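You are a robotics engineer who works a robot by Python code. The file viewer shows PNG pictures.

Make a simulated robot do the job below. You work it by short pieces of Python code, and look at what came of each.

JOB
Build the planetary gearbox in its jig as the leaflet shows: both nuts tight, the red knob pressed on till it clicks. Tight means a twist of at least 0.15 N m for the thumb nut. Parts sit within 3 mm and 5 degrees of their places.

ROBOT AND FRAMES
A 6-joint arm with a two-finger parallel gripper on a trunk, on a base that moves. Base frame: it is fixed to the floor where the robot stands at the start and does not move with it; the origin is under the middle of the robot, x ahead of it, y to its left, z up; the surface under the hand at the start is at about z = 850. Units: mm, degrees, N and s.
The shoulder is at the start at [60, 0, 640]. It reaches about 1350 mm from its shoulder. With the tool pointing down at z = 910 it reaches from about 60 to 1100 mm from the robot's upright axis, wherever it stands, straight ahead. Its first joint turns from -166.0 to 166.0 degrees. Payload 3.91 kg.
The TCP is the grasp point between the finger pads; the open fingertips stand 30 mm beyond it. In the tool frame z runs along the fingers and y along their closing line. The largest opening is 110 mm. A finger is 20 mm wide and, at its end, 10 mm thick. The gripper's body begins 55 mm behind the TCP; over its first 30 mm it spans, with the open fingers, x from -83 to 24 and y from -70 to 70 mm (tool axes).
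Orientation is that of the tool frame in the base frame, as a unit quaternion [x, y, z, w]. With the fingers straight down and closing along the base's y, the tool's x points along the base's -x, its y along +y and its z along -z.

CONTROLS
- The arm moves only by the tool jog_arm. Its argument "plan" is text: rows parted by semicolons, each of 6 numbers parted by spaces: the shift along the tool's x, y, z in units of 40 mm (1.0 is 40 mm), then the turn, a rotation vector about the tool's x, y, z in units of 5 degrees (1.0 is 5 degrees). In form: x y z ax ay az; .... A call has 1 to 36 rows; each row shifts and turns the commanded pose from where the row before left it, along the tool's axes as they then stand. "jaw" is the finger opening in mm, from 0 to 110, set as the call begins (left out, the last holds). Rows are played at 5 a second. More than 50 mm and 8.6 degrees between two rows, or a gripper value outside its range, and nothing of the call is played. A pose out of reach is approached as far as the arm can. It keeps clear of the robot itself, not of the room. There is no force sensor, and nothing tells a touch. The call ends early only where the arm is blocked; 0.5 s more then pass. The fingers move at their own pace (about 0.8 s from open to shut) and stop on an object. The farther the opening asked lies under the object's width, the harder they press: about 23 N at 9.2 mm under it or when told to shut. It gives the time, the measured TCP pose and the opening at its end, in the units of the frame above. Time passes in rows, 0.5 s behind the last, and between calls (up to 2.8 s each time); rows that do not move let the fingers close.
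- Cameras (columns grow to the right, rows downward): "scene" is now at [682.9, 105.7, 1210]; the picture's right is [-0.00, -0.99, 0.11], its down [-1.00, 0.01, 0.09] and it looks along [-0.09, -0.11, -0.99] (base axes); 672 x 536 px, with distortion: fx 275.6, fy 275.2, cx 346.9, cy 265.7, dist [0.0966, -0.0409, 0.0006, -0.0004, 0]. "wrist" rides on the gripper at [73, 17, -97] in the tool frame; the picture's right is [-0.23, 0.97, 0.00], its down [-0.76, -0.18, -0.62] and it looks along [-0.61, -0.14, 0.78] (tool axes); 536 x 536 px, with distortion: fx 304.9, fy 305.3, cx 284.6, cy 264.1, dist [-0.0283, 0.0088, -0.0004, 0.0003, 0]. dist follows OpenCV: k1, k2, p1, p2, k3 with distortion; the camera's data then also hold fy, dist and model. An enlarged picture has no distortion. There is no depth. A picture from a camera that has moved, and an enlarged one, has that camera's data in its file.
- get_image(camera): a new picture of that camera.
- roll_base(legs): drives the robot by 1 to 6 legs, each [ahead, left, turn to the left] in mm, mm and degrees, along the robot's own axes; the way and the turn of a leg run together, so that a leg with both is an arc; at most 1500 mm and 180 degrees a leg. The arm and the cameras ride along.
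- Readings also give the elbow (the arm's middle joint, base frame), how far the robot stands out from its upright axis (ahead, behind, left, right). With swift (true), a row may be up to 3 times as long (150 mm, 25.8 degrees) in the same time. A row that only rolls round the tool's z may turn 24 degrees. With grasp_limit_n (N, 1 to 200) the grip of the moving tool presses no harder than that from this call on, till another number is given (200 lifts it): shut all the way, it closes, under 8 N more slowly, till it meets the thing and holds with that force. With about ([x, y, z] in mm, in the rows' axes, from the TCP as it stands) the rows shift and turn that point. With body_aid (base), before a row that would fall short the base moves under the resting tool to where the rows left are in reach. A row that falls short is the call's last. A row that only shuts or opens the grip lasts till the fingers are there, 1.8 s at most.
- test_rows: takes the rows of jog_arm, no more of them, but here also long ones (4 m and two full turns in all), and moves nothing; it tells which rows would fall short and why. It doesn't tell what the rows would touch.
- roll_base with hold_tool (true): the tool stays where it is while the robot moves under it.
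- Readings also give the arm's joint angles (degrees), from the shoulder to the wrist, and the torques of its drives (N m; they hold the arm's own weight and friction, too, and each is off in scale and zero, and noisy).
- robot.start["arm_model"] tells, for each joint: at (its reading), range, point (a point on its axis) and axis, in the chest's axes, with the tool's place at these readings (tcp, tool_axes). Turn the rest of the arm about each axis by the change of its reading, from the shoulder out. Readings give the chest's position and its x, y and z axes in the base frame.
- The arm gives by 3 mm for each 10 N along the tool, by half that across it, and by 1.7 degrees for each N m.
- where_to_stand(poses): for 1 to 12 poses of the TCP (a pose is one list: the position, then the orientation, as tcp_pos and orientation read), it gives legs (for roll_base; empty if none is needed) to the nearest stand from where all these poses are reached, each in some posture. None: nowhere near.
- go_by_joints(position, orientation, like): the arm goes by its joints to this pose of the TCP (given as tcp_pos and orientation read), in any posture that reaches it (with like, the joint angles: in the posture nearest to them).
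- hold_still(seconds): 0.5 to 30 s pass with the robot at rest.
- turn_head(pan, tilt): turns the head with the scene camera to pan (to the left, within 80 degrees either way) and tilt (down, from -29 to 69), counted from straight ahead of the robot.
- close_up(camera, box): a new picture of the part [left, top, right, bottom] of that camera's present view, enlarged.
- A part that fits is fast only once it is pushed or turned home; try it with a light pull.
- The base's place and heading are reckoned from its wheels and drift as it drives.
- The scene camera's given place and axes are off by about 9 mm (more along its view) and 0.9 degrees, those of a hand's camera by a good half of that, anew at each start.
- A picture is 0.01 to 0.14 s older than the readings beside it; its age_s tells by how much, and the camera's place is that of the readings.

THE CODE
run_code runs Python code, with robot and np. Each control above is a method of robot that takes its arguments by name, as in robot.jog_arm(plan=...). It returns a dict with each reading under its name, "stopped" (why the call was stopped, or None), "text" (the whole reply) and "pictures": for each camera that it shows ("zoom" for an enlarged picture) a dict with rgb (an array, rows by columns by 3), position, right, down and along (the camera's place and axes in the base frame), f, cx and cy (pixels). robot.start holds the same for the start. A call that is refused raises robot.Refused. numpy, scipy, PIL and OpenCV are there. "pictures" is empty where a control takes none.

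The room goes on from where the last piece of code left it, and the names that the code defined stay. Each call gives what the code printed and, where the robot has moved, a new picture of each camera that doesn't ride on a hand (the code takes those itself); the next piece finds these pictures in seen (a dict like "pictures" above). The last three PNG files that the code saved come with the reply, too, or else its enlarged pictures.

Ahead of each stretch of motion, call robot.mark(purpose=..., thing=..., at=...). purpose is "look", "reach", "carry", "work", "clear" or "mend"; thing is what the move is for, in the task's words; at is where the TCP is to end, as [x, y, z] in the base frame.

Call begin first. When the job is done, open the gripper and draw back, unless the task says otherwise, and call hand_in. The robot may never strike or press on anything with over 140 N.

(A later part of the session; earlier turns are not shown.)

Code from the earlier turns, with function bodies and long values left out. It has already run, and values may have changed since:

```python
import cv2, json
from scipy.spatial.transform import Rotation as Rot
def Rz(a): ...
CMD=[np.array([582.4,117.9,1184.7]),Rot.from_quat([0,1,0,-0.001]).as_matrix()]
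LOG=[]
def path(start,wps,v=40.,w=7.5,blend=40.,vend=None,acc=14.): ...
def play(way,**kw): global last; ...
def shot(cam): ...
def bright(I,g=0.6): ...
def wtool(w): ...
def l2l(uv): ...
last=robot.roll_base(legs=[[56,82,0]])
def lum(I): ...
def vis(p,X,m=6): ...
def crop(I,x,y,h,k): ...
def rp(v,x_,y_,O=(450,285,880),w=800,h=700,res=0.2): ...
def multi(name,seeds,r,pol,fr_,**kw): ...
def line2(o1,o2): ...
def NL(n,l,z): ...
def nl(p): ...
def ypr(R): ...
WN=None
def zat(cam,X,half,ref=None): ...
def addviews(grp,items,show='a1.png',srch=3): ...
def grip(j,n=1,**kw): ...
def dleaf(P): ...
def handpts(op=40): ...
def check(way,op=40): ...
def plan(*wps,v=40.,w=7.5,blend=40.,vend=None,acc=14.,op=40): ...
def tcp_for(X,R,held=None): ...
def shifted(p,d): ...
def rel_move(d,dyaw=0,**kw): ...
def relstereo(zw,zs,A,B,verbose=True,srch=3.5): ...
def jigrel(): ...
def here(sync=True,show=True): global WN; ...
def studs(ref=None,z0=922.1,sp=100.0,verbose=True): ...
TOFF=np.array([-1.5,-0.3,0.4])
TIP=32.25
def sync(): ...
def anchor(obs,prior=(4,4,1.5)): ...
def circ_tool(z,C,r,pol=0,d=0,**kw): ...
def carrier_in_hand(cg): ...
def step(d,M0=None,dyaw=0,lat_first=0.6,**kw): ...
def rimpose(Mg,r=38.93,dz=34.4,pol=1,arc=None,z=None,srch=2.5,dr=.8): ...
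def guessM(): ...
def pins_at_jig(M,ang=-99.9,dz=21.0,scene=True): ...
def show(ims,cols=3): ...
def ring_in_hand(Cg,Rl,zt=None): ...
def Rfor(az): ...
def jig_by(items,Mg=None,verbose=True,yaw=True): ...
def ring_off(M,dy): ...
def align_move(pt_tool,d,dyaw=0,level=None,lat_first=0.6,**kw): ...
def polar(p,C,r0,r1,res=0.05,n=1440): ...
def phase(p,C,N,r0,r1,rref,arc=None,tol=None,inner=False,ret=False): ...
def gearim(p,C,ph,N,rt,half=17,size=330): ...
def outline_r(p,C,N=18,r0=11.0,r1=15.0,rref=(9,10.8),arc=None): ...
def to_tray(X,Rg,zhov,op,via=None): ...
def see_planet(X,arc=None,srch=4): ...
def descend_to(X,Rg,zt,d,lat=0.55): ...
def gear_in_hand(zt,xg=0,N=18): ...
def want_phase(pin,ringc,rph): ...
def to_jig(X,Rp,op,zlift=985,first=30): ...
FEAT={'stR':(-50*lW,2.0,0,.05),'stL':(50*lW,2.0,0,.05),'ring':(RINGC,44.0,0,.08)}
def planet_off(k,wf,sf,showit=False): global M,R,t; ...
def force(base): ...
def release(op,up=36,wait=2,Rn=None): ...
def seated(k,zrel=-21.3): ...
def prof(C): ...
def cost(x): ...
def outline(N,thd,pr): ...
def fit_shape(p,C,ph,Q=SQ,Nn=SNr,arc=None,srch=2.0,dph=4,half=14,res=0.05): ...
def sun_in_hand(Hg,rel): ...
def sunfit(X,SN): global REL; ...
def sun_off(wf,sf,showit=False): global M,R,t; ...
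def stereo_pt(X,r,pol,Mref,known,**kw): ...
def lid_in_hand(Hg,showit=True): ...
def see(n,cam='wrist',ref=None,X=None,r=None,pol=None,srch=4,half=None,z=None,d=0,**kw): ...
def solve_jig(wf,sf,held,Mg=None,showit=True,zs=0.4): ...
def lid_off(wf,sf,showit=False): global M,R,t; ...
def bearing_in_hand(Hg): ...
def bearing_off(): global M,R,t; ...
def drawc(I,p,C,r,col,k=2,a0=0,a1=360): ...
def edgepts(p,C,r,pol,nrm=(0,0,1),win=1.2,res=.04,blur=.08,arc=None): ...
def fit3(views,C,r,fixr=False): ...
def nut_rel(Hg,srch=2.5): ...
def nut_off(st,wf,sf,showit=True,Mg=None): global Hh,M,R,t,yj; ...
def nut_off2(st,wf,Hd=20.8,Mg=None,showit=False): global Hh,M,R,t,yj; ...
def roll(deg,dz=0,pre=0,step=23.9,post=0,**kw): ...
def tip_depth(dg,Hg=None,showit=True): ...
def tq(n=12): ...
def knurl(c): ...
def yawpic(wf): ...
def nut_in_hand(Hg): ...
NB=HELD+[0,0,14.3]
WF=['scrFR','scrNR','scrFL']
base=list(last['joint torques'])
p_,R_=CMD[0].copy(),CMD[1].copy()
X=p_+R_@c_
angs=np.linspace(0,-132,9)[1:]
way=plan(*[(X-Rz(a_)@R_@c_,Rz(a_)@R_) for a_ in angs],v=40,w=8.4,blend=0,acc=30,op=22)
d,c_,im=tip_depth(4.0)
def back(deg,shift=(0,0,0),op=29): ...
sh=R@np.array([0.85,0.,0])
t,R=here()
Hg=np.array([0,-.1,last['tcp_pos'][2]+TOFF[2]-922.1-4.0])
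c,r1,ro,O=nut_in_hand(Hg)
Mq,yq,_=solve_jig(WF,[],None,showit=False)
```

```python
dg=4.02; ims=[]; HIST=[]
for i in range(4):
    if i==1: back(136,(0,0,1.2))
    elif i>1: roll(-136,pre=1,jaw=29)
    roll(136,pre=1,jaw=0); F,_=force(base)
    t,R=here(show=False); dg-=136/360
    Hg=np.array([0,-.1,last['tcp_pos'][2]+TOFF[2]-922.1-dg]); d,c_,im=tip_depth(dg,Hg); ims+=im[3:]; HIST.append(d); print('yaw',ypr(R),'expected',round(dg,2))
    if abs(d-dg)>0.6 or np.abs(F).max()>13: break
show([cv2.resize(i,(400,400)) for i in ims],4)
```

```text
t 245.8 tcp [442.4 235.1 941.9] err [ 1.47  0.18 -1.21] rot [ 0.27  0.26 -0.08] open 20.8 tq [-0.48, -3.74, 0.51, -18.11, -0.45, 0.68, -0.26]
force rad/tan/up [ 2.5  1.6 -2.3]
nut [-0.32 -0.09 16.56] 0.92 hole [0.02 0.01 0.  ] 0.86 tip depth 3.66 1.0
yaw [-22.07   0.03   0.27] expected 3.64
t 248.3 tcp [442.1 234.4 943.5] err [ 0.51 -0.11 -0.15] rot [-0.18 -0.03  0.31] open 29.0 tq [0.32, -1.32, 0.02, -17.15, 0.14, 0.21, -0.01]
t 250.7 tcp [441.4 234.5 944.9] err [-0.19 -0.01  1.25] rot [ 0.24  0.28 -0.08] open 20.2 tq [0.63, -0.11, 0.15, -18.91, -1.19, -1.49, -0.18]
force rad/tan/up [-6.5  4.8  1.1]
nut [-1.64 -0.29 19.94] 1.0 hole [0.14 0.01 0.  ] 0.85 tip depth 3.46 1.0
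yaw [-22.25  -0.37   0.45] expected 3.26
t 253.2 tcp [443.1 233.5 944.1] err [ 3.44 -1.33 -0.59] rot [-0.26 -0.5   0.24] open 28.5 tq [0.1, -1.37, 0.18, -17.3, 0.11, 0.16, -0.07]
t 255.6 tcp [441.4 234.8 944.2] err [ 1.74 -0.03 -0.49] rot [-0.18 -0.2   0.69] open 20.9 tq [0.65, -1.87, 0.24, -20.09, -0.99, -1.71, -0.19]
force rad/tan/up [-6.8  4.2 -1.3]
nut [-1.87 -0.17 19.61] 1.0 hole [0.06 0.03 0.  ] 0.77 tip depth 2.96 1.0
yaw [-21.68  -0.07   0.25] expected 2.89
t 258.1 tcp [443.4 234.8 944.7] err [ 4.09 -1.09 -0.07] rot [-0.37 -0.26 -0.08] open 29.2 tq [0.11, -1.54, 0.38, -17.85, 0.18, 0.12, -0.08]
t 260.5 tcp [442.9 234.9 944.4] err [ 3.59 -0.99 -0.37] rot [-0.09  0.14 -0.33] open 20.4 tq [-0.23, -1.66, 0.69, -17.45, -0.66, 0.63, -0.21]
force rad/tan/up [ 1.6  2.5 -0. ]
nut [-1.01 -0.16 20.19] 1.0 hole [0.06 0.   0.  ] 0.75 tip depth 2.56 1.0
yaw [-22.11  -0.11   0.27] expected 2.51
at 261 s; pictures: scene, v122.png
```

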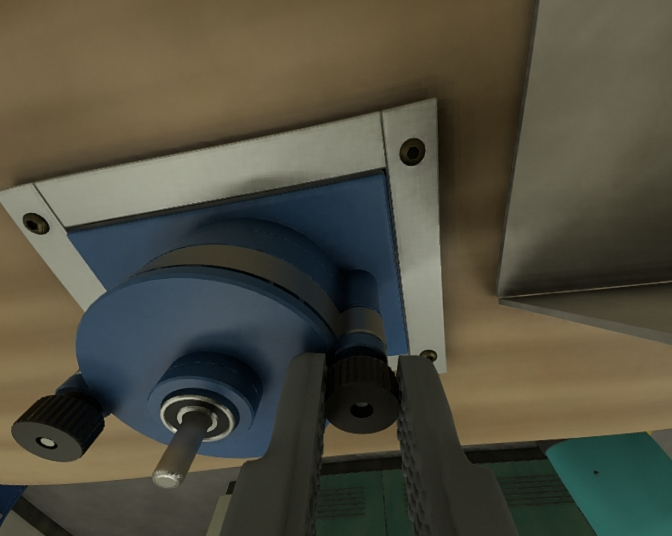

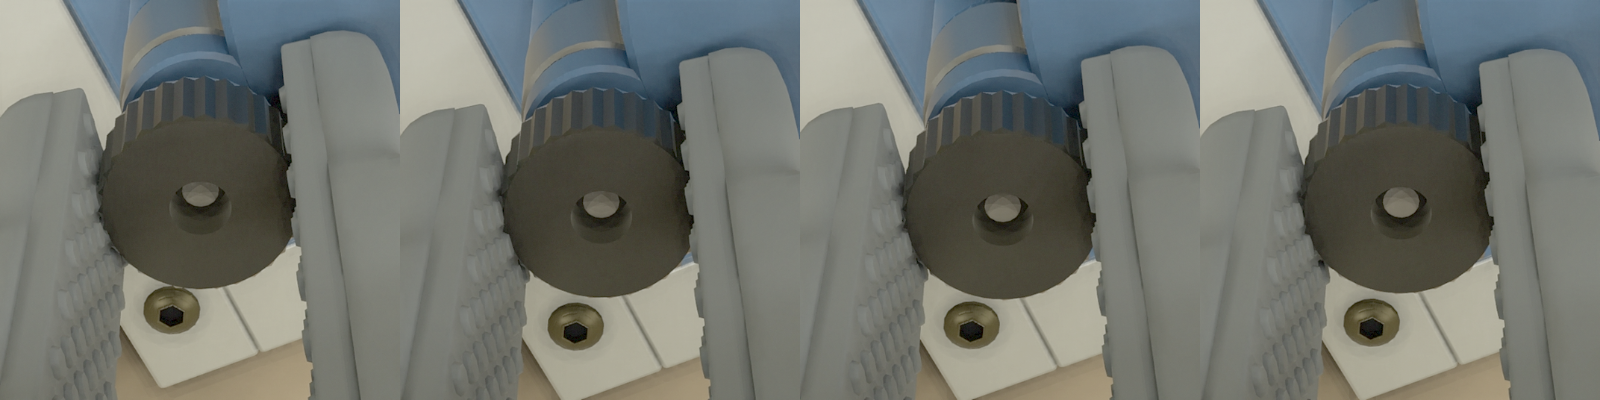

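```python
ims=[]
for i in range(5):
    if i==0: back(136,(-0.5,0.5,0))
    else: roll(-136,pre=1,jaw=29)
    roll(136,pre=1,jaw=0); F,_=force(base)
    t,R=here(show=False); dg-=136/360
    Hg=np.array([0,-.1,last['tcp_pos'][2]+TOFF[2]-922.1-dg]); d,c_,im=tip_depth(dg,Hg); ims+=im[3:]; HIST.append(d); print('yaw',ypr(R),'expected',round(dg,2))
    if abs(d-dg)>0.6 or np.abs(F).max()>13: break
show([cv2.resize(i,(390,390)) for i in ims],5)
```

```text
t 263.0 tcp [442.7 234.9 945. ] err [2.27 0.03 0.69] rot [-0.3  -0.36  0.03] open 28.7 tq [0.39, -1.39, 0.23, -17.29, 0.32, 0.2, -0.07]
t 265.4 tcp [442.9 234.3 943.9] err [ 2.47 -0.57 -0.41] rot [-0.13 -0.02  0.21] open 21.1 tq [-0.34, -1.85, 0.17, -17.48, 0.22, -0.17, -0.21]
force rad/tan/up [-1.  -0.4  0.7]
nut [-0.07 -0.11 20.07] 1.0 hole [0.01 0.   0.  ] 0.66 tip depth 2.12 1.0
yaw [-22.08  -0.05   0.18] expected 2.13
t 267.9 tcp [441.6 236.2 942.5] err [ 1.05  2.26 -1.74] rot [-0.05 -0.27  0.16] open 28.9 tq [0.28, -1.33, 0.12, -17.72, 0.17, 0.22, -0.11]
t 270.3 tcp [444.  233.7 943.6] err [ 3.45 -0.24 -0.64] rot [-0.2  -0.16 -0.07] open 20.7 tq [-0.84, -2.91, 0.22, -17.1, 1.09, 1.03, -0.19]
force rad/tan/up [ 3.6 -3.6 -0.7]
nut [ 0.51 -0.06 20.15] 1.0 hole [-0.   -0.01  0.  ] 0.59 tip depth 1.73 1.0
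yaw [-22.23   0.08  -0.01] expected 1.75
t 272.8 tcp [441.5 234.8 945.5] err [-1.05 -0.05  1.08] rot [-0.14  0.05  0.22] open 28.7 tq [0.45, -2.6, -0.03, -17.45, 0.34, 0.25, -0.13]
t 275.2 tcp [441.  235.2 945. ] err [-1.55  0.35  0.58] rot [ 0.31  0.37 -0.03] open 21.0 tq [-0.07, -1.31, 0.17, -18.24, -0.25, -0.78, -0.16]
force rad/tan/up [-3.4  1.3  0.6]
nut [-1.29 -0.18 21.92] 1.0 hole [0.12 0.04 0.  ] 0.66 tip depth 1.55 1.0
yaw [-22.2   -0.27   0.36] expected 1.38
t 277.7 tcp [441.4 236.3 944.7] err [ 1.22  0.87 -0.26] rot [ 0.15 -0.33  0.28] open 29.3 tq [-0.35, -1.6, 0.19, -17.66, 0.28, 0.2, -0.09]
t 280.1 tcp [444.  234.7 943.9] err [ 3.82 -0.73 -1.06] rot [-0.11 -0.2   0.18] open 20.4 tq [-0.32, -2.49, 0.09, -19.39, 0.23, -0.23, -0.13]
force rad/tan/up [-1.4 -0.5 -2.3]
nut [ 0.19 -0.16 21.2 ] 1.0 hole [0.07 0.03 0.  ] 0.73 tip depth 1.08 1.0
yaw [-21.95  -0.05   0.37] expected 1.0
t 282.6 tcp [441.8 234.7 945.3] err [ 0.45 -0.11  1.4 ] rot [-0.37 -0.05  0.29] open 28.4 tq [0.19, -1.57, 0.82, -17.58, 0.31, 0.2, -0.07]
t 285.0 tcp [441.8 234.7 944.9] err [ 0.45 -0.11  1.  ] rot [-0.26 -0.07 -0.06] open 20.8 tq [-0.4, -1.95, -0.02, -17.65, 0.18, 0.12, -0.04]
force rad/tan/up [ 0.  -0.4  0.1]
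nut [-0.96 -0.2  22.58] 1.0 hole [0.11 0.03 0.  ] 0.76 tip depth 0.79 1.0
yaw [-22.03  -0.01   0.17] expected 0.62
at 285 s; pictures: scene, v123.png
```

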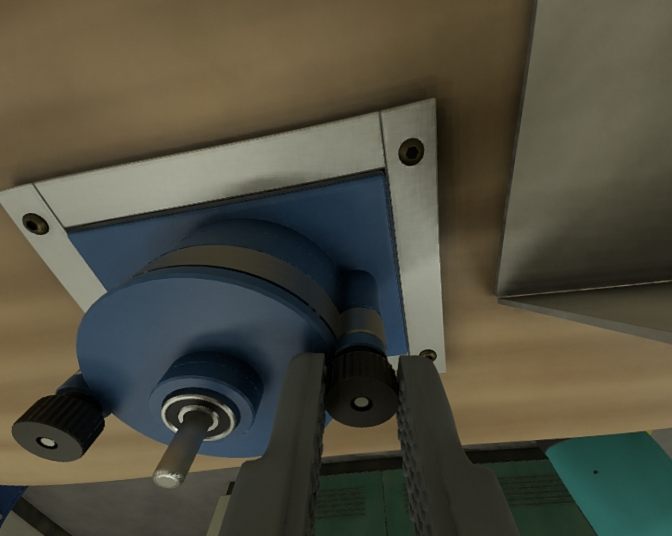

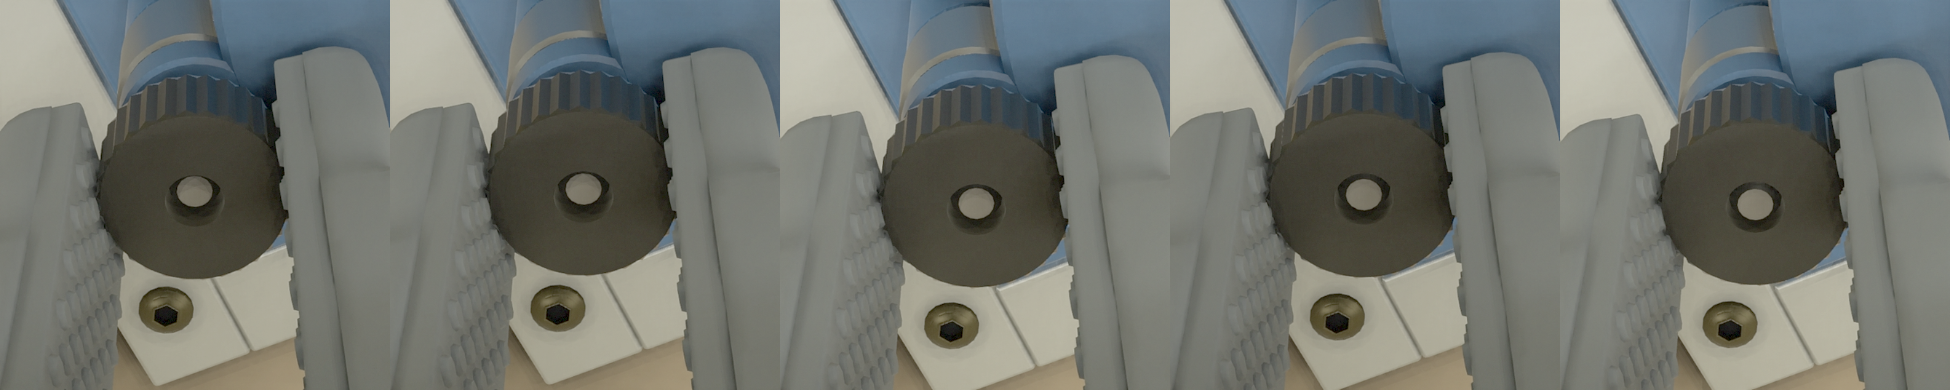

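```python
def nut_state(dg):
    global t,R
    t,R=here(show=False); Hg=np.array([0,-.1,last['tcp_pos'][2]+TOFF[2]-922.1-dg]); c,r1,ro,O=nut_in_hand(Hg)
    c=O+(c-O)*(1+0.6*(10.49/ro-1)) if abs(ro-10.49)<.15 else c
    d,c_,im=tip_depth(dg,c); k=knurl(c_); print('knurl',k,'J7',last['joint torques'][6],'yaw',ypr(R)[0]); return d,c_,k,cv2.resize(im[3][40:260,120:420],None,fx=2.2,fy=2.2,interpolation=cv2.INTER_CUBIC)
roll(-136,pre=1,jaw=29); s0=nut_state(.65)
roll(136,pre=1,jaw=0); force(base); s1=nut_state(.3)
show([s0[3],s1[3]],2)
```

```text
t 287.5 tcp [441.4 235.4 945.8] err [0.64 1.42 1.01] rot [-0.1  -0.33  0.36] open 28.6 tq [-0.51, -1.49, 0.74, -17.46, 0.3, 0.14, -0.1]
hole [-0.96 -0.69 23.45] 3.301 0.74 face r 10.599 1.0
nut [-0.56 -0.57 22.65] 1.0 hole [ 0.09 -0.02  0.  ] 0.79 tip depth 0.72 1.0
knurl (1.05, 0.22) J7 -0.1 yaw 114.25932920333265
t 289.9 tcp [443.4 234.9 944.7] err [ 2.23 -0.46 -0.75] rot [-0.01  0.41 -0.27] open 20.8 tq [-1.31, -1.26, 0.41, -18.56, 1.26, -0.56, -0.08]
force rad/tan/up [-2.8 -4.5 -0.1]
hole [ 0.32 -0.19 22.7 ] 3.275 0.76 face r 10.504 1.0
nut [ 0.36 -0.18 22.59] 1.0 hole [ 0.05 -0.01  0.  ] 0.72 tip depth 0.43 1.0
knurl (2.66, 0.35) J7 -0.08 yaw -22.091500118137517
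at 290 s; pictures: scene, v124.png
```

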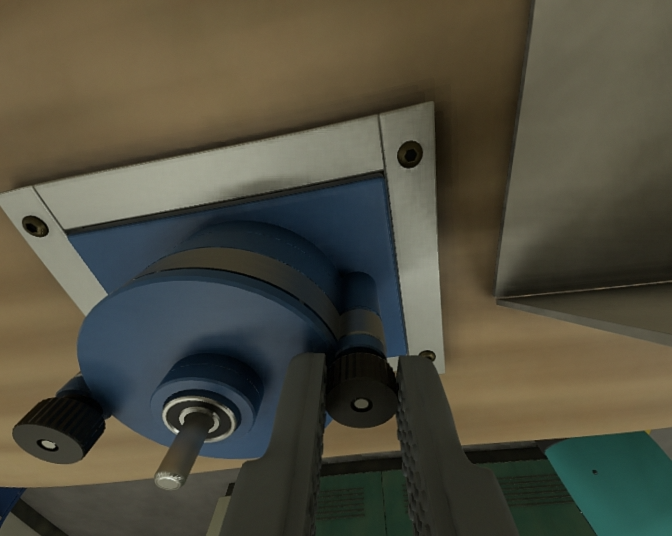

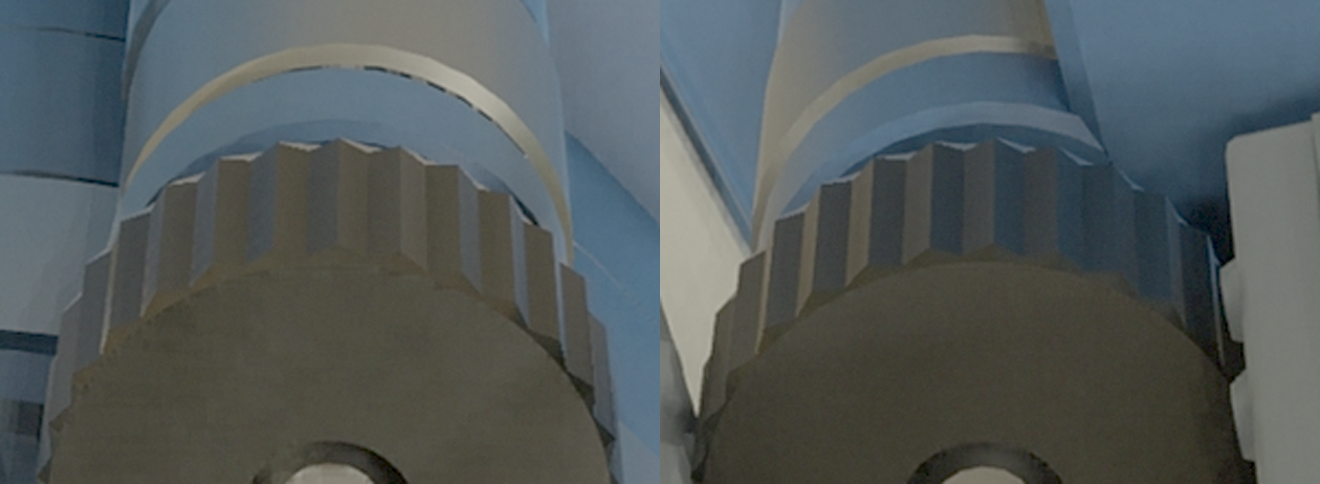

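```python
robot.mark(purpose='work',thing='tighten the second thumb nut',at=[442,234.8,944.5])
roll(-136,pre=1,jaw=29); s0=nut_state(.35)
roll(115,pre=1,jaw=0); force(base); s1=nut_state(.15)
show([s0[3],s1[3]],2)
```

```text
t 292.4 tcp [442.1 234.2 944.8] err [ 0.03  0.5  -0.49] rot [ 0.05 -0.34  0.08] open 28.6 tq [-0.63, -1.37, 0.28, -17.43, 0.06, 0.23, -0.06]
hole [-1.14 -0.03 22.75] 3.282 0.77 face r 10.518 1.0
nut [-1.06  0.01 22.54] 0.98 hole [ 0.07 -0.03  0.  ] 0.82 tip depth 0.44 1.0
knurl (-0.75, 0.23) J7 -0.06 yaw 114.03936146436827
t 294.6 tcp [443.5 233.8 944.3] err [ 2.35 -0.33  0.19] rot [-0.16  0.39  0.04] open 20.7 tq [-1.2, -1.89, 0.3, -18.21, 1.02, -0.15, 0.03]
force rad/tan/up [-1.1 -3.7 -0.4]
hole [ 0.3  -0.17 22.45] 3.281 0.8 face r 10.507 1.0
nut [ 0.32 -0.14 22.33] 1.0 hole [ 0.06 -0.01  0.  ] 0.78 tip depth 0.42 1.0
knurl (0.48, 0.39) J7 0.03 yaw -0.8505726673960007
at 295 s; pictures: scene, v125.png
```

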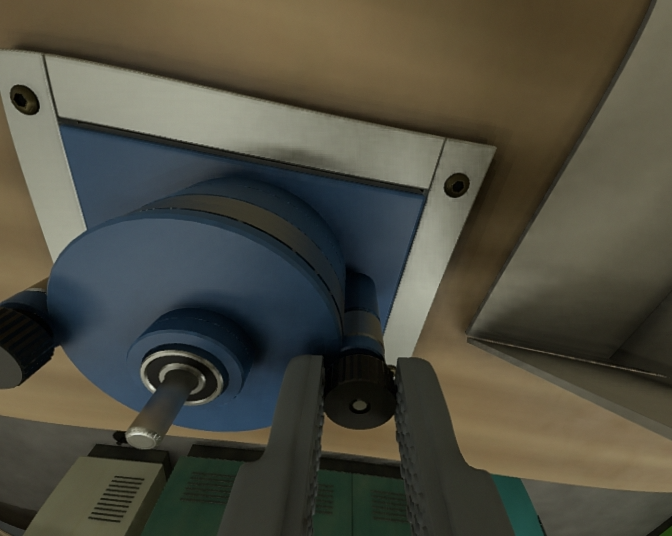

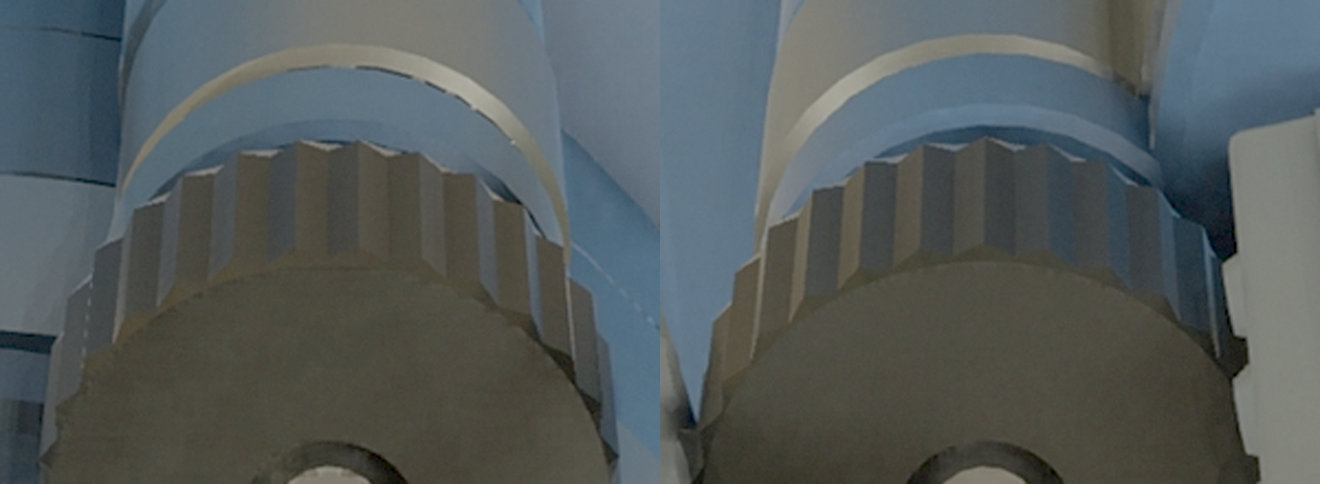

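```python
b0=list(last['joint torques']); z0=last['tcp_pos'][2]; c0=s1[1].copy()
rel_move([0,0,-6.5],v=4,vend=3)
force(base); force(b0); print('tcp dz',last['tcp_pos'][2]-z0)
s2=nut_state(.4); print('nut in hand before/after',c0,s2[1])
show([s1[3],s2[3]],2)
```

```text
t 295.4 tcp [443.4 233.8 944.1] err [ 1.82 -0.83  5.49] rot [ 0.   -0.14 -0.3 ] open 20.7 tq [-0.28, 1.68, 0.46, -12.0, 0.21, -0.06, -0.05]
force rad/tan/up [-0.6 -0.4 10.5]
force rad/tan/up [ 0.5  3.3 10.9]
tcp dz -0.1999999999999318
hole [ 0.59 -0.11 22.  ] 3.269 0.76 face r 10.452 1.0
nut [ 0.39 -0.13 22.28] 1.0 hole [ 0.05 -0.01  0.  ] 0.76 tip depth 0.41 1.0
knurl (0.47, 0.37) J7 -0.05 yaw -1.0279845986488154
nut in hand before/after [ 0.32 -0.14 22.33] [ 0.39 -0.13 22.28]
at 295 s; pictures: scene, v126.png
```

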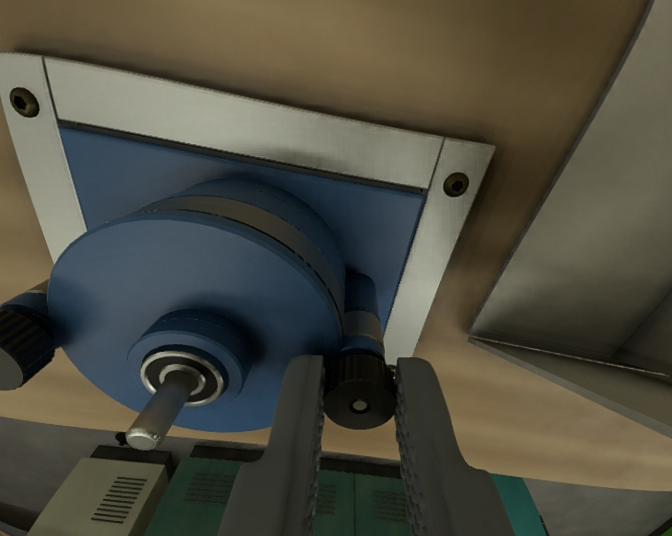

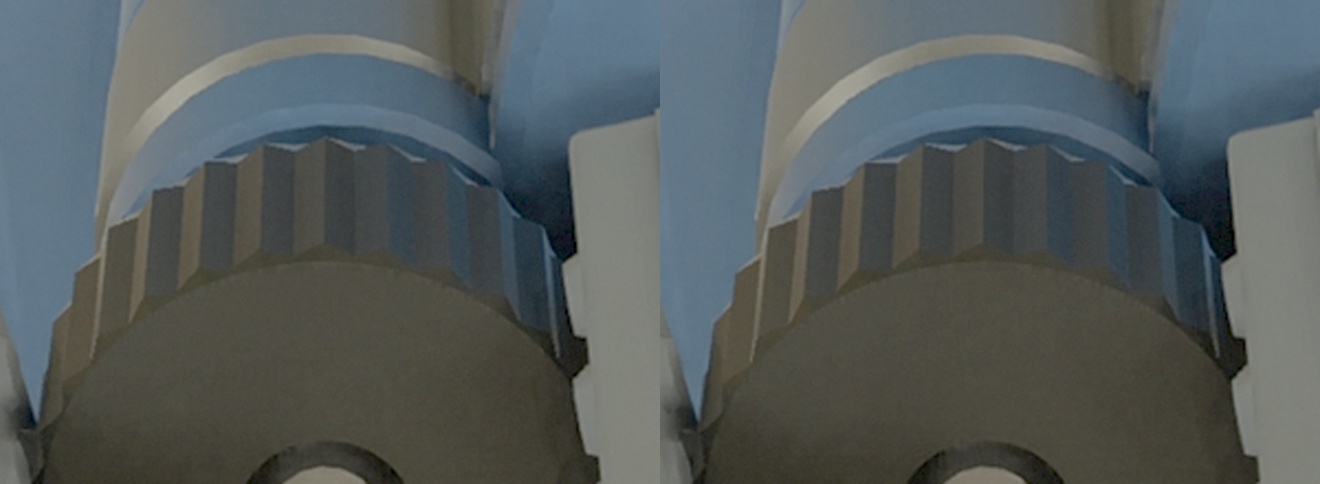

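```python
rel_move([0,0,-5.0],v=4,vend=3)
force(base); force(b0); print('tcp dz',last['tcp_pos'][2]-z0)
s3=nut_state(.4); print('nut in hand before/after',c0,s3[1])
show([s1[3],s3[3]],2)
```

```text
t 296.1 tcp [443.5 235.  939.8] err [ 1.9   0.35 -0.14] rot [ 0.38 -0.21 -0.12] open 20.7 tq [-1.62, 4.9, -0.1, -9.62, 0.64, -0.13, 0.13]
force rad/tan/up [-1.5 -2.7 15.9]
force rad/tan/up [-0.4  0.9 16.3]
tcp dz -4.5
hole [-0.3  -0.14 17.7 ] 3.283 0.77 face r 10.501 1.0
nut [-0.25 -0.17 17.62] 1.0 hole [0.04 0.02 0.  ] 0.76 tip depth 0.4 1.0
knurl (0.11, 0.35) J7 0.13 yaw -1.2613947493883682
nut in hand before/after [ 0.32 -0.14 22.33] [-0.25 -0.17 17.62]
at 296 s; pictures: scene, v127.png
```

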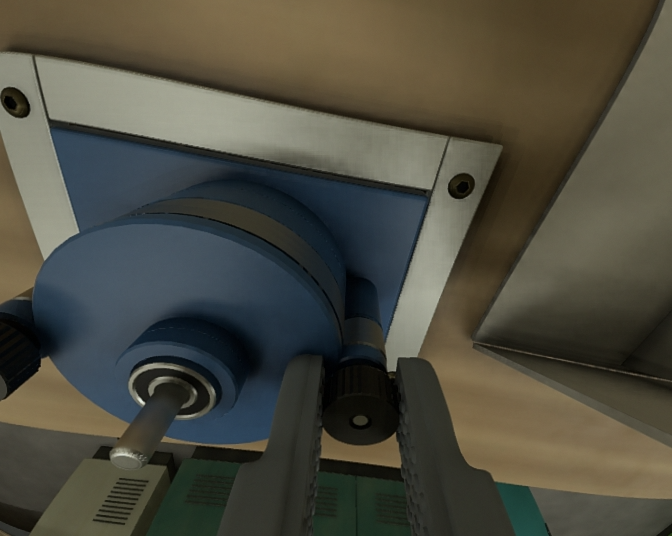

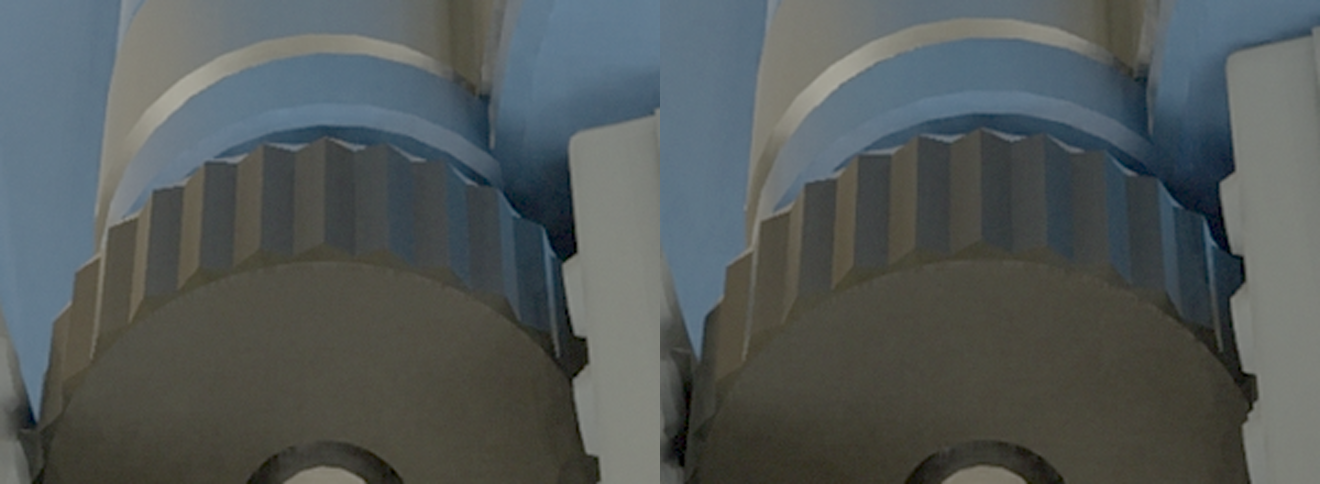

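```python
for l in LOG[-5:]:
    r_=l[2]; print(r_['clock'],r_['tcp_pos'],r_['joint angles'],r_['joint torques'],r_['elbow'],r_['opening'])
AM=robot.start['arm_model']
def fk(q):
    T=np.eye(4); pts=[];axs=[]
    for i in range(7):
        ax=np.array(AM['axis'][i]); p=np.array(AM['point'][i])
        pts.append(T[:3,:3]@p+T[:3,3]); axs.append(T[:3,:3]@ax)
        if np.linalg.norm(ax)<.5: continue
        Rm=Rot.from_rotvec(ax*np.radians(q[i]-AM['at'][i])).as_matrix(); D=np.eye(4); D[:3,:3]=Rm; D[:3,3]=p-Rm@p; T=T@D
    return T[:3,:3]@np.array(AM['tcp'])+T[:3,3],T[:3,:3]@np.array(AM['tool_axes']).T,np.array(pts),np.array(axs)
for l in LOG[-5:]:
    r_=l[2]; p,Rq,_,_=fk(r_['joint angles']); print(r_['clock'],(p+np.array(r_['chest position'])).round(1))
p,Rq,pts,axs=fk(last['joint angles']); pc=p+Rq[:,2]*25
Jv=np.cross(axs,pc-pts)/1000; print(Jv.round(3))
free=np.mean([l[2]['joint torques'] for l in LOG[-28:] if l[2]['opening']>27],0); print('free',free.round(2))
for l in LOG[-3:]:
    q=np.array(l[2]['joint torques'])-free; print(l[2]['clock'],q.round(2),'Fz by J2,J4',(-q[[1,3]]/Jv[[1,3],2]).round(1),'lsq',np.linalg.lstsq(-Jv[[0,1,3,4,5]],q[[0,1,3,4,5]],rcond=None)[0].round(1))
print(robot.start['text'])
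```

```text
289.9 [443.4, 234.9, 944.7] [-25.0, -22.8, 0.0, 123.2, -0.1, 79.6, 47.1] [-1.31, -1.26, 0.41, -18.56, 1.26, -0.56, -0.08] [-52.9, 4.6, 1203.5] 20.8
292.4 [442.1, 234.2, 944.8] [-25.0, -23.0, 0.0, 123.4, 0.0, 79.3, -89.0] [-0.63, -1.37, 0.28, -17.43, 0.06, 0.23, -0.06] [-55.0, 4.9, 1203.7] 28.6
294.6 [443.5, 233.8, 944.3] [-25.0, -22.8, 0.0, 123.2, 0.0, 79.6, 25.9] [-1.2, -1.89, 0.3, -18.21, 1.02, -0.15, 0.03] [-53.5, 3.8, 1206.4] 20.7
295.4 [443.4, 233.8, 944.1] [-24.9, -22.8, 0.0, 123.3, 0.0, 79.5, 26.0] [-0.28, 1.68, 0.46, -12.0, 0.21, -0.06, -0.05] [-53.7, 3.6, 1205.5] 20.7
296.1 [443.5, 235.0, 939.8] [-24.9, -22.9, 0.0, 123.8, 0.3, 78.8, 26.0] [-1.62, 4.9, -0.1, -9.62, 0.64, -0.13, 0.13] [-54.5, 4.0, 1204.5] 20.7
289.9 [440.7 233.4 947.1]
292.4 [439.8 233.7 946.4]
294.6 [440.7 233.8 947. ]
295.4 [440.6 233.2 946.2]
296.1 [439.8 233.9 942.1]
[[ 0.15 -0.33  0.  ]
 [ 0.25  0.12 -0.36]
 [ 0.    0.    0.  ]
 [-0.26 -0.12 -0.55]
 [-0.1   0.2   0.  ]
 [-0.21 -0.1  -0.  ]
 [-0.   -0.   -0.  ]]
free [  0.01  -1.6    0.28 -17.48   0.22   0.2   -0.08]
294.6 [-1.21 -0.29  0.02 -0.73  0.8  -0.35  0.11] Fz by J2,J4 [-0.8 -1.3] lsq [ 0.8 -3.4 -1.1]
295.4 [-0.29  3.28  0.18  5.48 -0.01 -0.26  0.03] Fz by J2,J4 [ 9.1 10. ] lsq [ 0.4 -0.4  9.7]
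296.1 [-1.63  6.5  -0.38  7.86  0.42 -0.33  0.21] Fz by J2,J4 [18.1 14.3] lsq [-0.7 -4.5 15.8]
clock: 0.0
tcp_pos: [582.4, 117.9, 1184.7]
orientation: [0.0, 1.0, 0.0, -0.001]
opening: 110.1
joint angles: [-12.7, -3.9, 0.0, 82.2, 0.0, 101.6, 12.7]
joint torques: [-0.4, -21.0, 0.48, -16.78, 0.02, 0.03, -0.13]
elbow: [65.6, 1.5, 1234.6]
robot x, y, heading: [-2.5, 4.5, -0.1]
stands out: [705.0, 305.0, 305.0, 305.0]
chest position: [61.4, -0.3, 638.1]
chest axes: [[1.0, 0.0, -0.0026], [0.0, 1.0, -0.0004], [0.0026, 0.0004, 1.0]]
head pan, tilt: [-6.5, 5.1]
at 296 s; pictures: none, as the robot has not moved
```

```python
p_=CMD[0].copy()
play(path(tuple(CMD),[(p_+[-.3,-.2,14.5],CMD[1])],v=8,acc=8,vend=4),jaw=29)
s4=nut_state(.4); fr0=np.array(last['joint torques'])
grip(0); fr1=np.array(last['joint torques']); z0=last['tcp_pos'][2]
rel_move([0,0,-11.0],v=4,vend=3)
Q=[last['joint torques']]
for i in range(2):
    r_=robot.hold_still(seconds=.5); Q.append(r_['joint torques']); print(r_['tcp_pos'])
for q in Q:
    q=np.array(q)-free; print(q.round(2),'Fz by J2,J4',(-q[[1,3]]/Jv[[1,3],2]).round(1),'lsq',np.linalg.lstsq(-Jv[[0,1,3,4,5]],q[[0,1,3,4,5]],rcond=None)[0].round(1))
print('moved',last['tcp_pos'][2]-z0); s5=nut_state(.4)
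show([s4[3],s5[3]],2)
```

```text
t 297.1 tcp [441.8 233.9 950.4] err [ 0.61  0.47 -3.64] rot [-0.07  0.01  0.  ] open 28.8 tq [-0.04, -2.2, -0.12, -17.16, -0.02, 0.15, -0.08]
hole [-1.47 -0.72 28.3 ] 3.321 0.81 face r 10.619 1.0
nut [-1.07 -0.6  27.32] 1.0 hole [0.12 0.03 0.  ] 0.81 tip depth 0.56 1.0
knurl (-0.44, 0.44) J7 -0.08 yaw -1.3660496845115784
t 297.7 tcp [441.8 233.7 950.5] err [ 1.02 -1.19  0.52] rot [-0.07 -0.04  0.11] open 20.8 tq [0.24, -0.94, 0.09, -17.76, 0.0, 0.04, -0.09]
t 299.0 tcp [441.3 234.1 940.4] err [ 0.52 -0.79  1.42] rot [-0.18 -0.15  0.33] open 20.9 tq [-0.83, 3.05, 0.0, -12.52, 0.96, -0.49, -0.07]
[441.3, 234.1, 940.3]
[441.3, 234.1, 940.3]
[-0.84  4.65 -0.28  4.96  0.74 -0.69  0.01] Fz by J2,J4 [13.   9.1] lsq [-1.6 -3.7 10.6]
[-0.7   3.66 -0.28  4.31  0.92 -0.59  0.09] Fz by J2,J4 [10.2  7.9] lsq [-0.7 -3.2  8.8]
[-0.97  3.88 -0.2   5.15  0.91 -0.64  0.03] Fz by J2,J4 [10.8  9.4] lsq [-0.1 -3.5 10. ]
moved -10.100000000000023
hole [-0.57 -0.14 18.3 ] 3.276 0.72 face r 10.48 1.0
nut [-0.65 -0.16 18.37] 1.0 hole [0.06 0.01 0.  ] 0.73 tip depth 0.43 1.0
knurl (0.14, 0.37) J7 -0.07 yaw -0.9811285854790479
at 300 s; pictures: scene, v128.png
```

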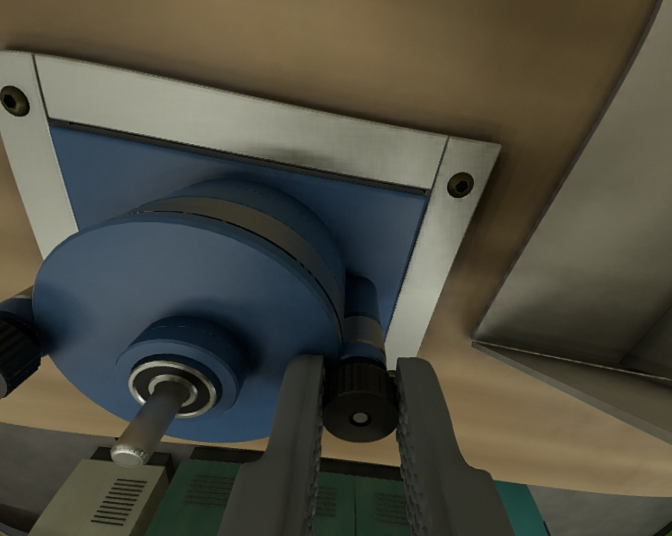

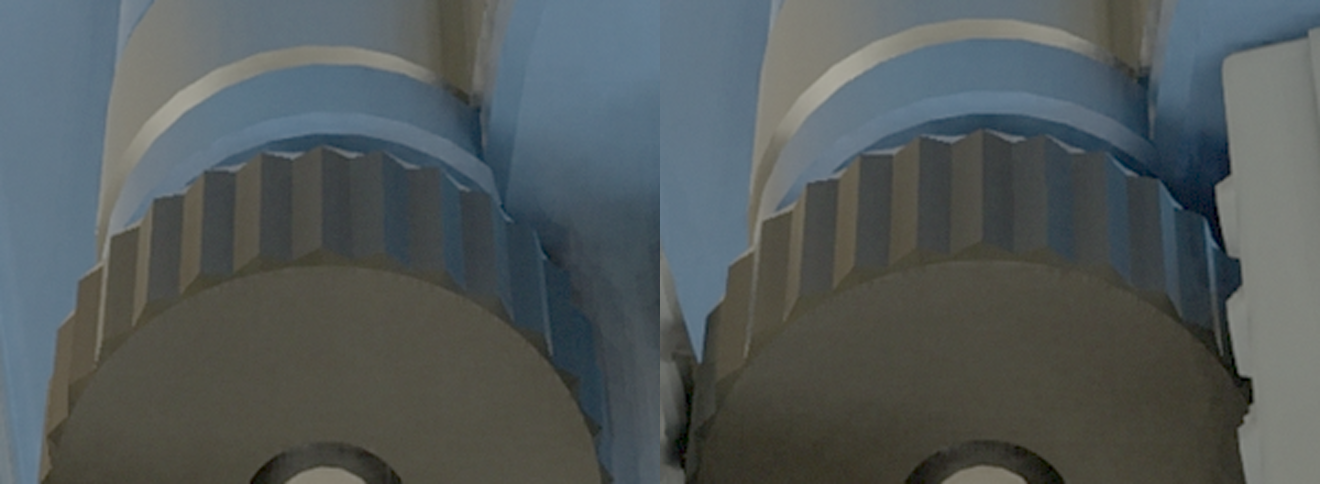

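```python
import linecache
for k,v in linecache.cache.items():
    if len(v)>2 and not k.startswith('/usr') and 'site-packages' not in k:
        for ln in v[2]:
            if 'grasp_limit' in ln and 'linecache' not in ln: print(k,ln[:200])
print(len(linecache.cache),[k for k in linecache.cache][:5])
print([(l[2]['clock'],l[2]['opening']) for l in LOG][:80])
Xs=t+R@np.array([0,0,27.])
ims=[bright(zat('scene',t+R@np.array([-8,y_,30.]),9)['rgb'],.5) for y_ in (13,-13)]+[bright(zat('wrist',t+R@np.array([5,y_,28.]),10)['rgb'],.5) for y_ in (-13,13)]
show(ims,2)
```

```text
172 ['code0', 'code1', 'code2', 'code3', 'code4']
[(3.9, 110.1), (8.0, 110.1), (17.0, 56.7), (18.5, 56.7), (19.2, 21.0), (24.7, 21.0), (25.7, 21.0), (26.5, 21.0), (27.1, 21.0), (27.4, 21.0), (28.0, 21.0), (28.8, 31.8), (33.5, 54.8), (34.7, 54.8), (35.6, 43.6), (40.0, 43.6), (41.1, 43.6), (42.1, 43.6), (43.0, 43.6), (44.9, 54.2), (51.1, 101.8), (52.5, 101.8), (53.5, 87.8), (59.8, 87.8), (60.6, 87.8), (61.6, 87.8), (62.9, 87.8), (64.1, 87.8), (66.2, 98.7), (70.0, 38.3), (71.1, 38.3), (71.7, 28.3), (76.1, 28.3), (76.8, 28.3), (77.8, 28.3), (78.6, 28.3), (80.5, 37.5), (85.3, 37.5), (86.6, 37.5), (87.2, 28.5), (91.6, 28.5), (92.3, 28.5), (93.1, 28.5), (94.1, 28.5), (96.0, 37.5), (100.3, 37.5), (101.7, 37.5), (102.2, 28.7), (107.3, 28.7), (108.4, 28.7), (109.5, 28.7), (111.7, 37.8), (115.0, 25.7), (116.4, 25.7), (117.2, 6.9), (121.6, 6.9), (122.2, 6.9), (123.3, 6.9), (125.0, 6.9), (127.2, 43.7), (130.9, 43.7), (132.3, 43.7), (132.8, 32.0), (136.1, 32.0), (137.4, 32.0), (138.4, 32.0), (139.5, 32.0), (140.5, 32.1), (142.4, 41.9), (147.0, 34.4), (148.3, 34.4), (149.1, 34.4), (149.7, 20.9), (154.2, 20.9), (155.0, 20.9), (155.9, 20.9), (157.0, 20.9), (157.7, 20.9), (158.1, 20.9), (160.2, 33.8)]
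at 300 s; pictures: v129.png
```

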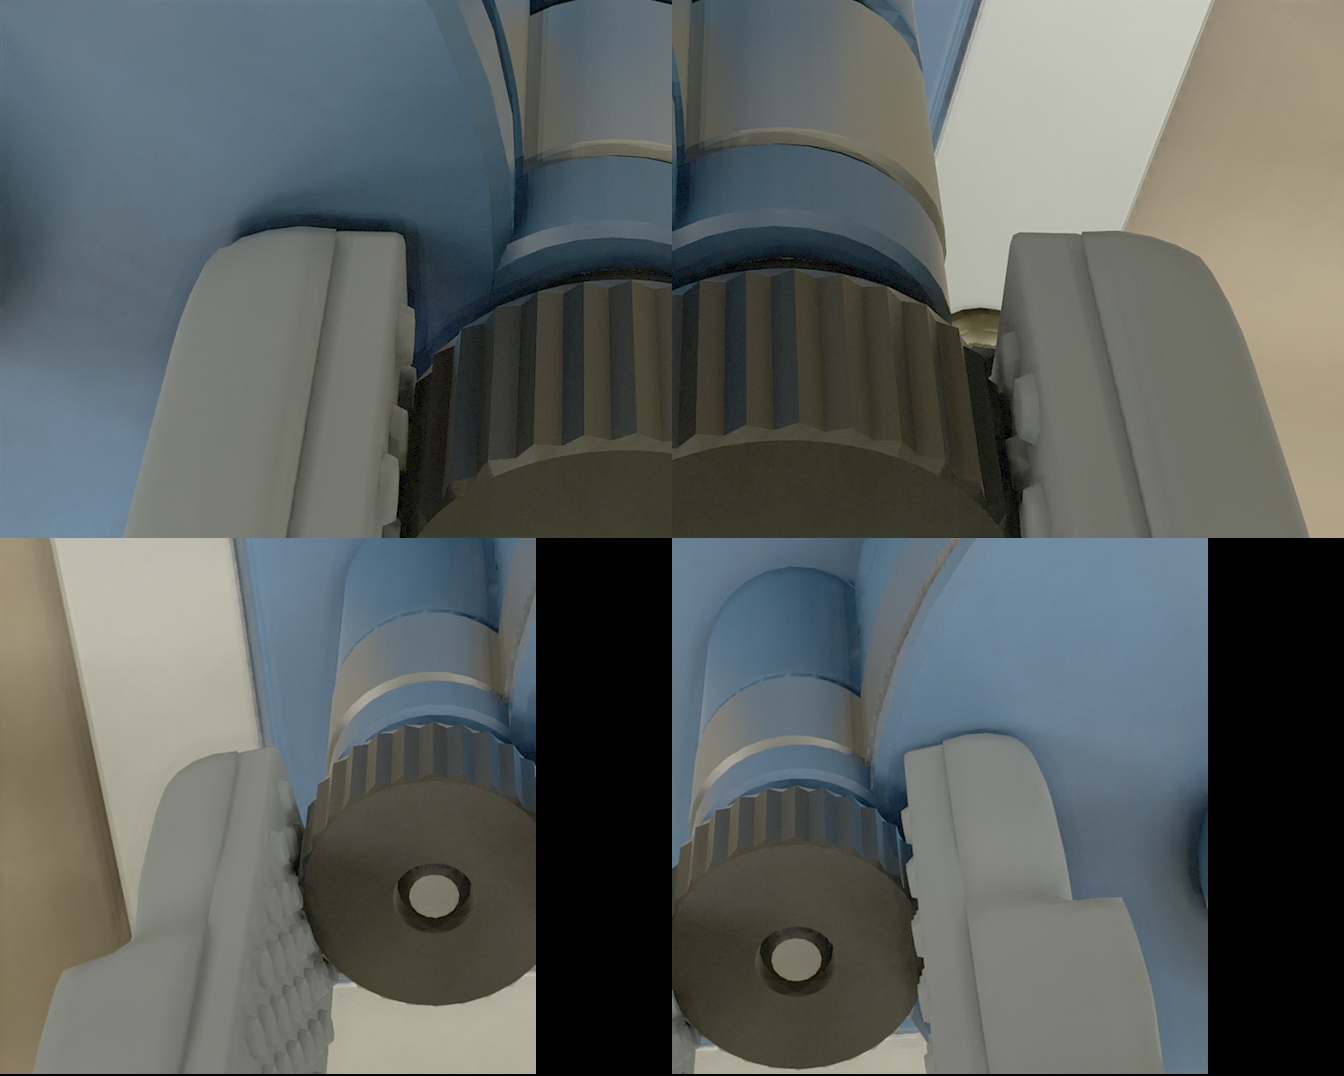

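```python
robot.mark(purpose='work',thing='tighten the second thumb nut with the fingertips on its top',at=[442,234.8,954])
def tq_at(Q,ref=None):
    p,Rq,pts,axs=fk(last['joint angles']); Jv=np.cross(axs,p+Rq[:,2]*32-pts)/1000; ref=free if ref is None else ref
    q=np.mean(Q,0)-ref; F=np.linalg.lstsq(-Jv[[0,1,3,4,5]],q[[0,1,3,4,5]],rcond=None)[0]; print('F',F.round(1),'J2/J4',(-q[[1,3]]/Jv[[1,3],2]).round(1),'twist',q[6].round(3),'n',len(Q)); return F,q[6]
p_=CMD[0].copy(); c=s5[1]; e=R@np.r_[c[:2]-[0,-.15],0]; print(e)
play(path(tuple(CMD),[(p_+[e[0]*.5,e[1]*.5,19],Rz(24)@CMD[1])],v=12,acc=10,vend=5,w=8),jaw=27)
s6=nut_state(.4)
show([s5[3],s6[3]],2)
```

```text
[ 0.65 -0.02 -0.  ]
t 302.0 tcp [442.9 236.5 955.5] err [ 2.75  0.9  -2.77] rot [-0.09  0.06 -0.29] open 27.2 tq [-0.17, -2.37, 0.25, -17.7, 0.06, 0.09, -0.15]
hole [ 0.76 -1.96 33.4 ] 3.276 0.81 face r 10.481 1.0
nut [ 0.63 -1.96 33.47] 0.96 hole [ 0.07 -0.01  0.  ] 0.81 tip depth 0.46 1.0
knurl (-0.05, 0.38) J7 -0.15 yaw 22.681775674887838
at 302 s; pictures: scene, v130.png
```

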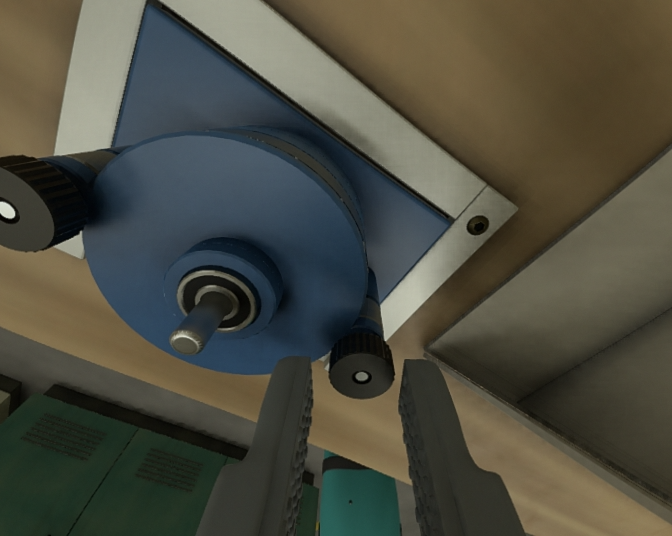

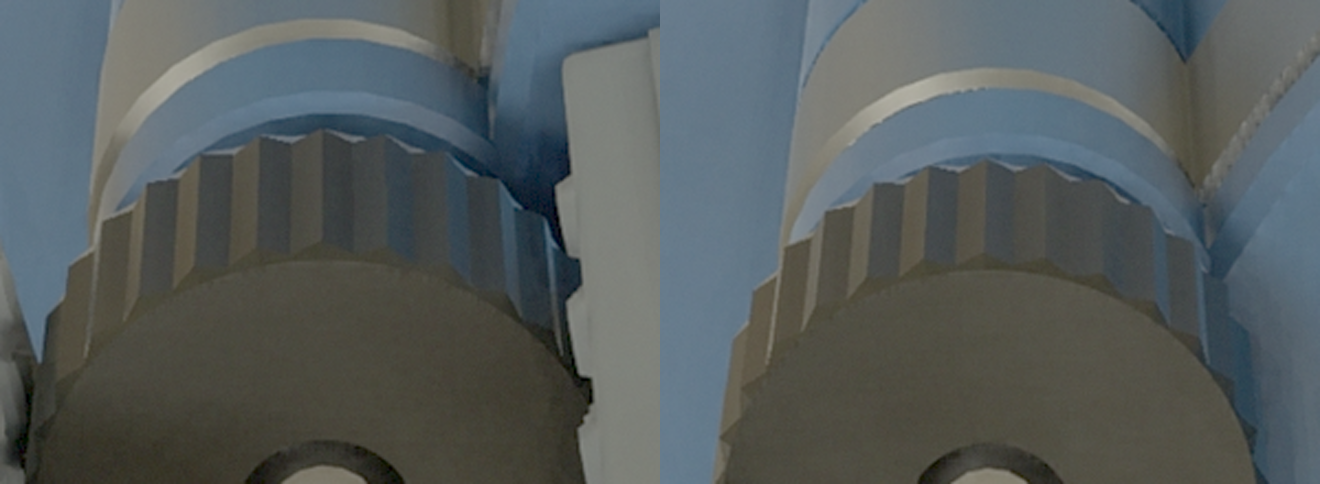

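```python
c=s6[1]; e=R@np.r_[c[:2]-[0,-.15],0]*0.75; p_=CMD[0].copy()
play([(p_+e*.6+[0,0,.8],CMD[1]),(p_+e+[0,0,.8],CMD[1]),(p_+e+[0,0,.8],CMD[1])]+path((p_+e+[0,0,.8],CMD[1]),[(p_+e+[0,0,-14.5],CMD[1])],v=4,acc=4,vend=3),jaw=14)
tq_at([last['joint torques']]); print(last['text'][-300:])
t,R=here(show=False)
def nut_top(Hg):
    t,R=wtool(WN); z=zat('wrist',t+R@Hg,13)
    c,r1,f1,im1,_=circ_tool(z,Hg,2.0,0,srch=2.2,dr=.1,res=.04,blur=.06); print('stud tip in tool',c,round(r1,2),round(f1,2),'yaw',ypr(R))
    z=zat('wrist',t+R@c,13); return c,bright(z['rgb'],.5)
c7,i7=nut_top(np.array([0,-.15,TIP+.3]))
show([i7,bright(zat('scene',t+R@c7,17)['rgb'],.5)],2)
```

```text
t 303.8 tcp [443.3 233.8 954.3] err [ 1.69 -2.28 13.76] rot [ 0.33 -0.19  0.16] open 13.8 tq [0.06, 9.87, 0.41, -2.95, -0.5, 0.67, -0.12]
F [-2.8 -0.2 28.4] J2/J4 [32.  26.5] twist -0.041 n 1
7, 1205.0]
joints allow a turn about the tool's z of: [170.0, -170.0]
robot x, y, heading: [55.6, 86.6, 0.4]
stands out: [502.0, 305.0, 305.0, 305.0]
chest position: [116.3, 82.0, 639.3]
chest axes: [[1.0, 0.0008, -0.0001], [-0.0008, 1.0, 0.0002], [0.0001, -0.0002, 1.0]]
head pan, tilt: [-0.1, 28.0]
stud tip in tool [-0.69  0.56 32.55] 2.02 1.0 yaw [22.64 -0.01  0.38]
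at 304 s; pictures: scene, v131.png
```

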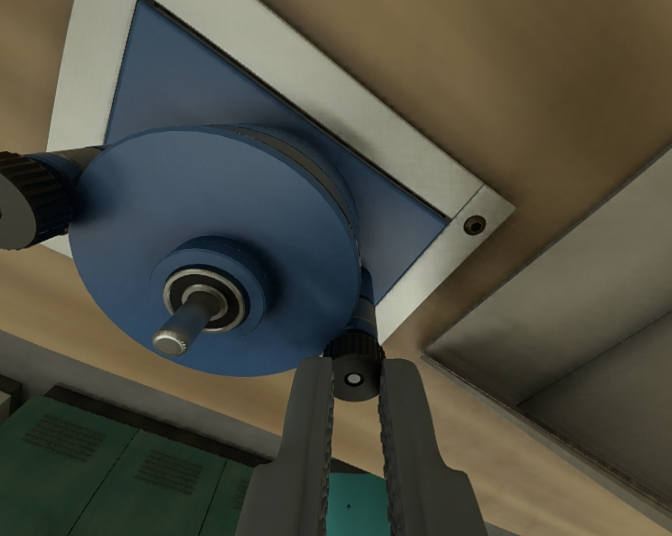

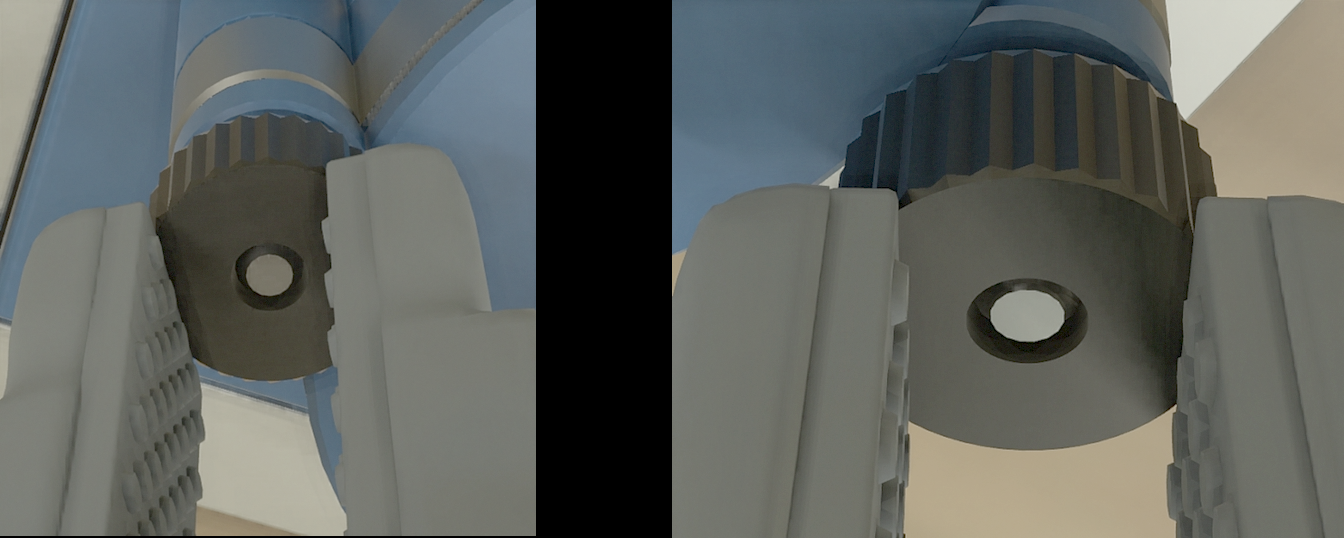

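```python
p_=CMD[0].copy(); R_=CMD[1].copy(); p2=p_+[0,0,-6]
play([(p_+[0,0,-3],R_),(p2,R_)]+[(p2,R_@Rot.from_rotvec([0,0,np.radians(x)]).as_matrix()) for x in (5,11,16,19)])
Q=[last['joint torques']]+[robot.hold_still(seconds=.5)['joint torques'] for i in range(2)]; print([q[6] for q in Q]); tq_at(Q)
t,R=here(show=False)
c8,i8=nut_top(c7)
cr=lambda i: cv2.resize(i[60:260,120:420],None,fx=3,fy=3,interpolation=cv2.INTER_CUBIC)
show([cr(i7),cr(i8)],2)
```

```text
t 305.6 tcp [440.9 232.6 953.5] err [-0.26 -2.36  5.6 ] rot [ 0.2  -0.34  0.84] open 13.6 tq [1.46, 16.22, 0.47, 4.05, -0.93, 0.31, 0.16]
[0.16, 0.18, 0.03]
F [-7.2  0.8 43.2] J2/J4 [50.1 39.1] twist 0.202 n 3
stud tip in tool [-2.08  1.8  32.55] 2.02 1.0 yaw [4.11 0.27 0.8 ]
at 307 s; pictures: scene, v132.png
```

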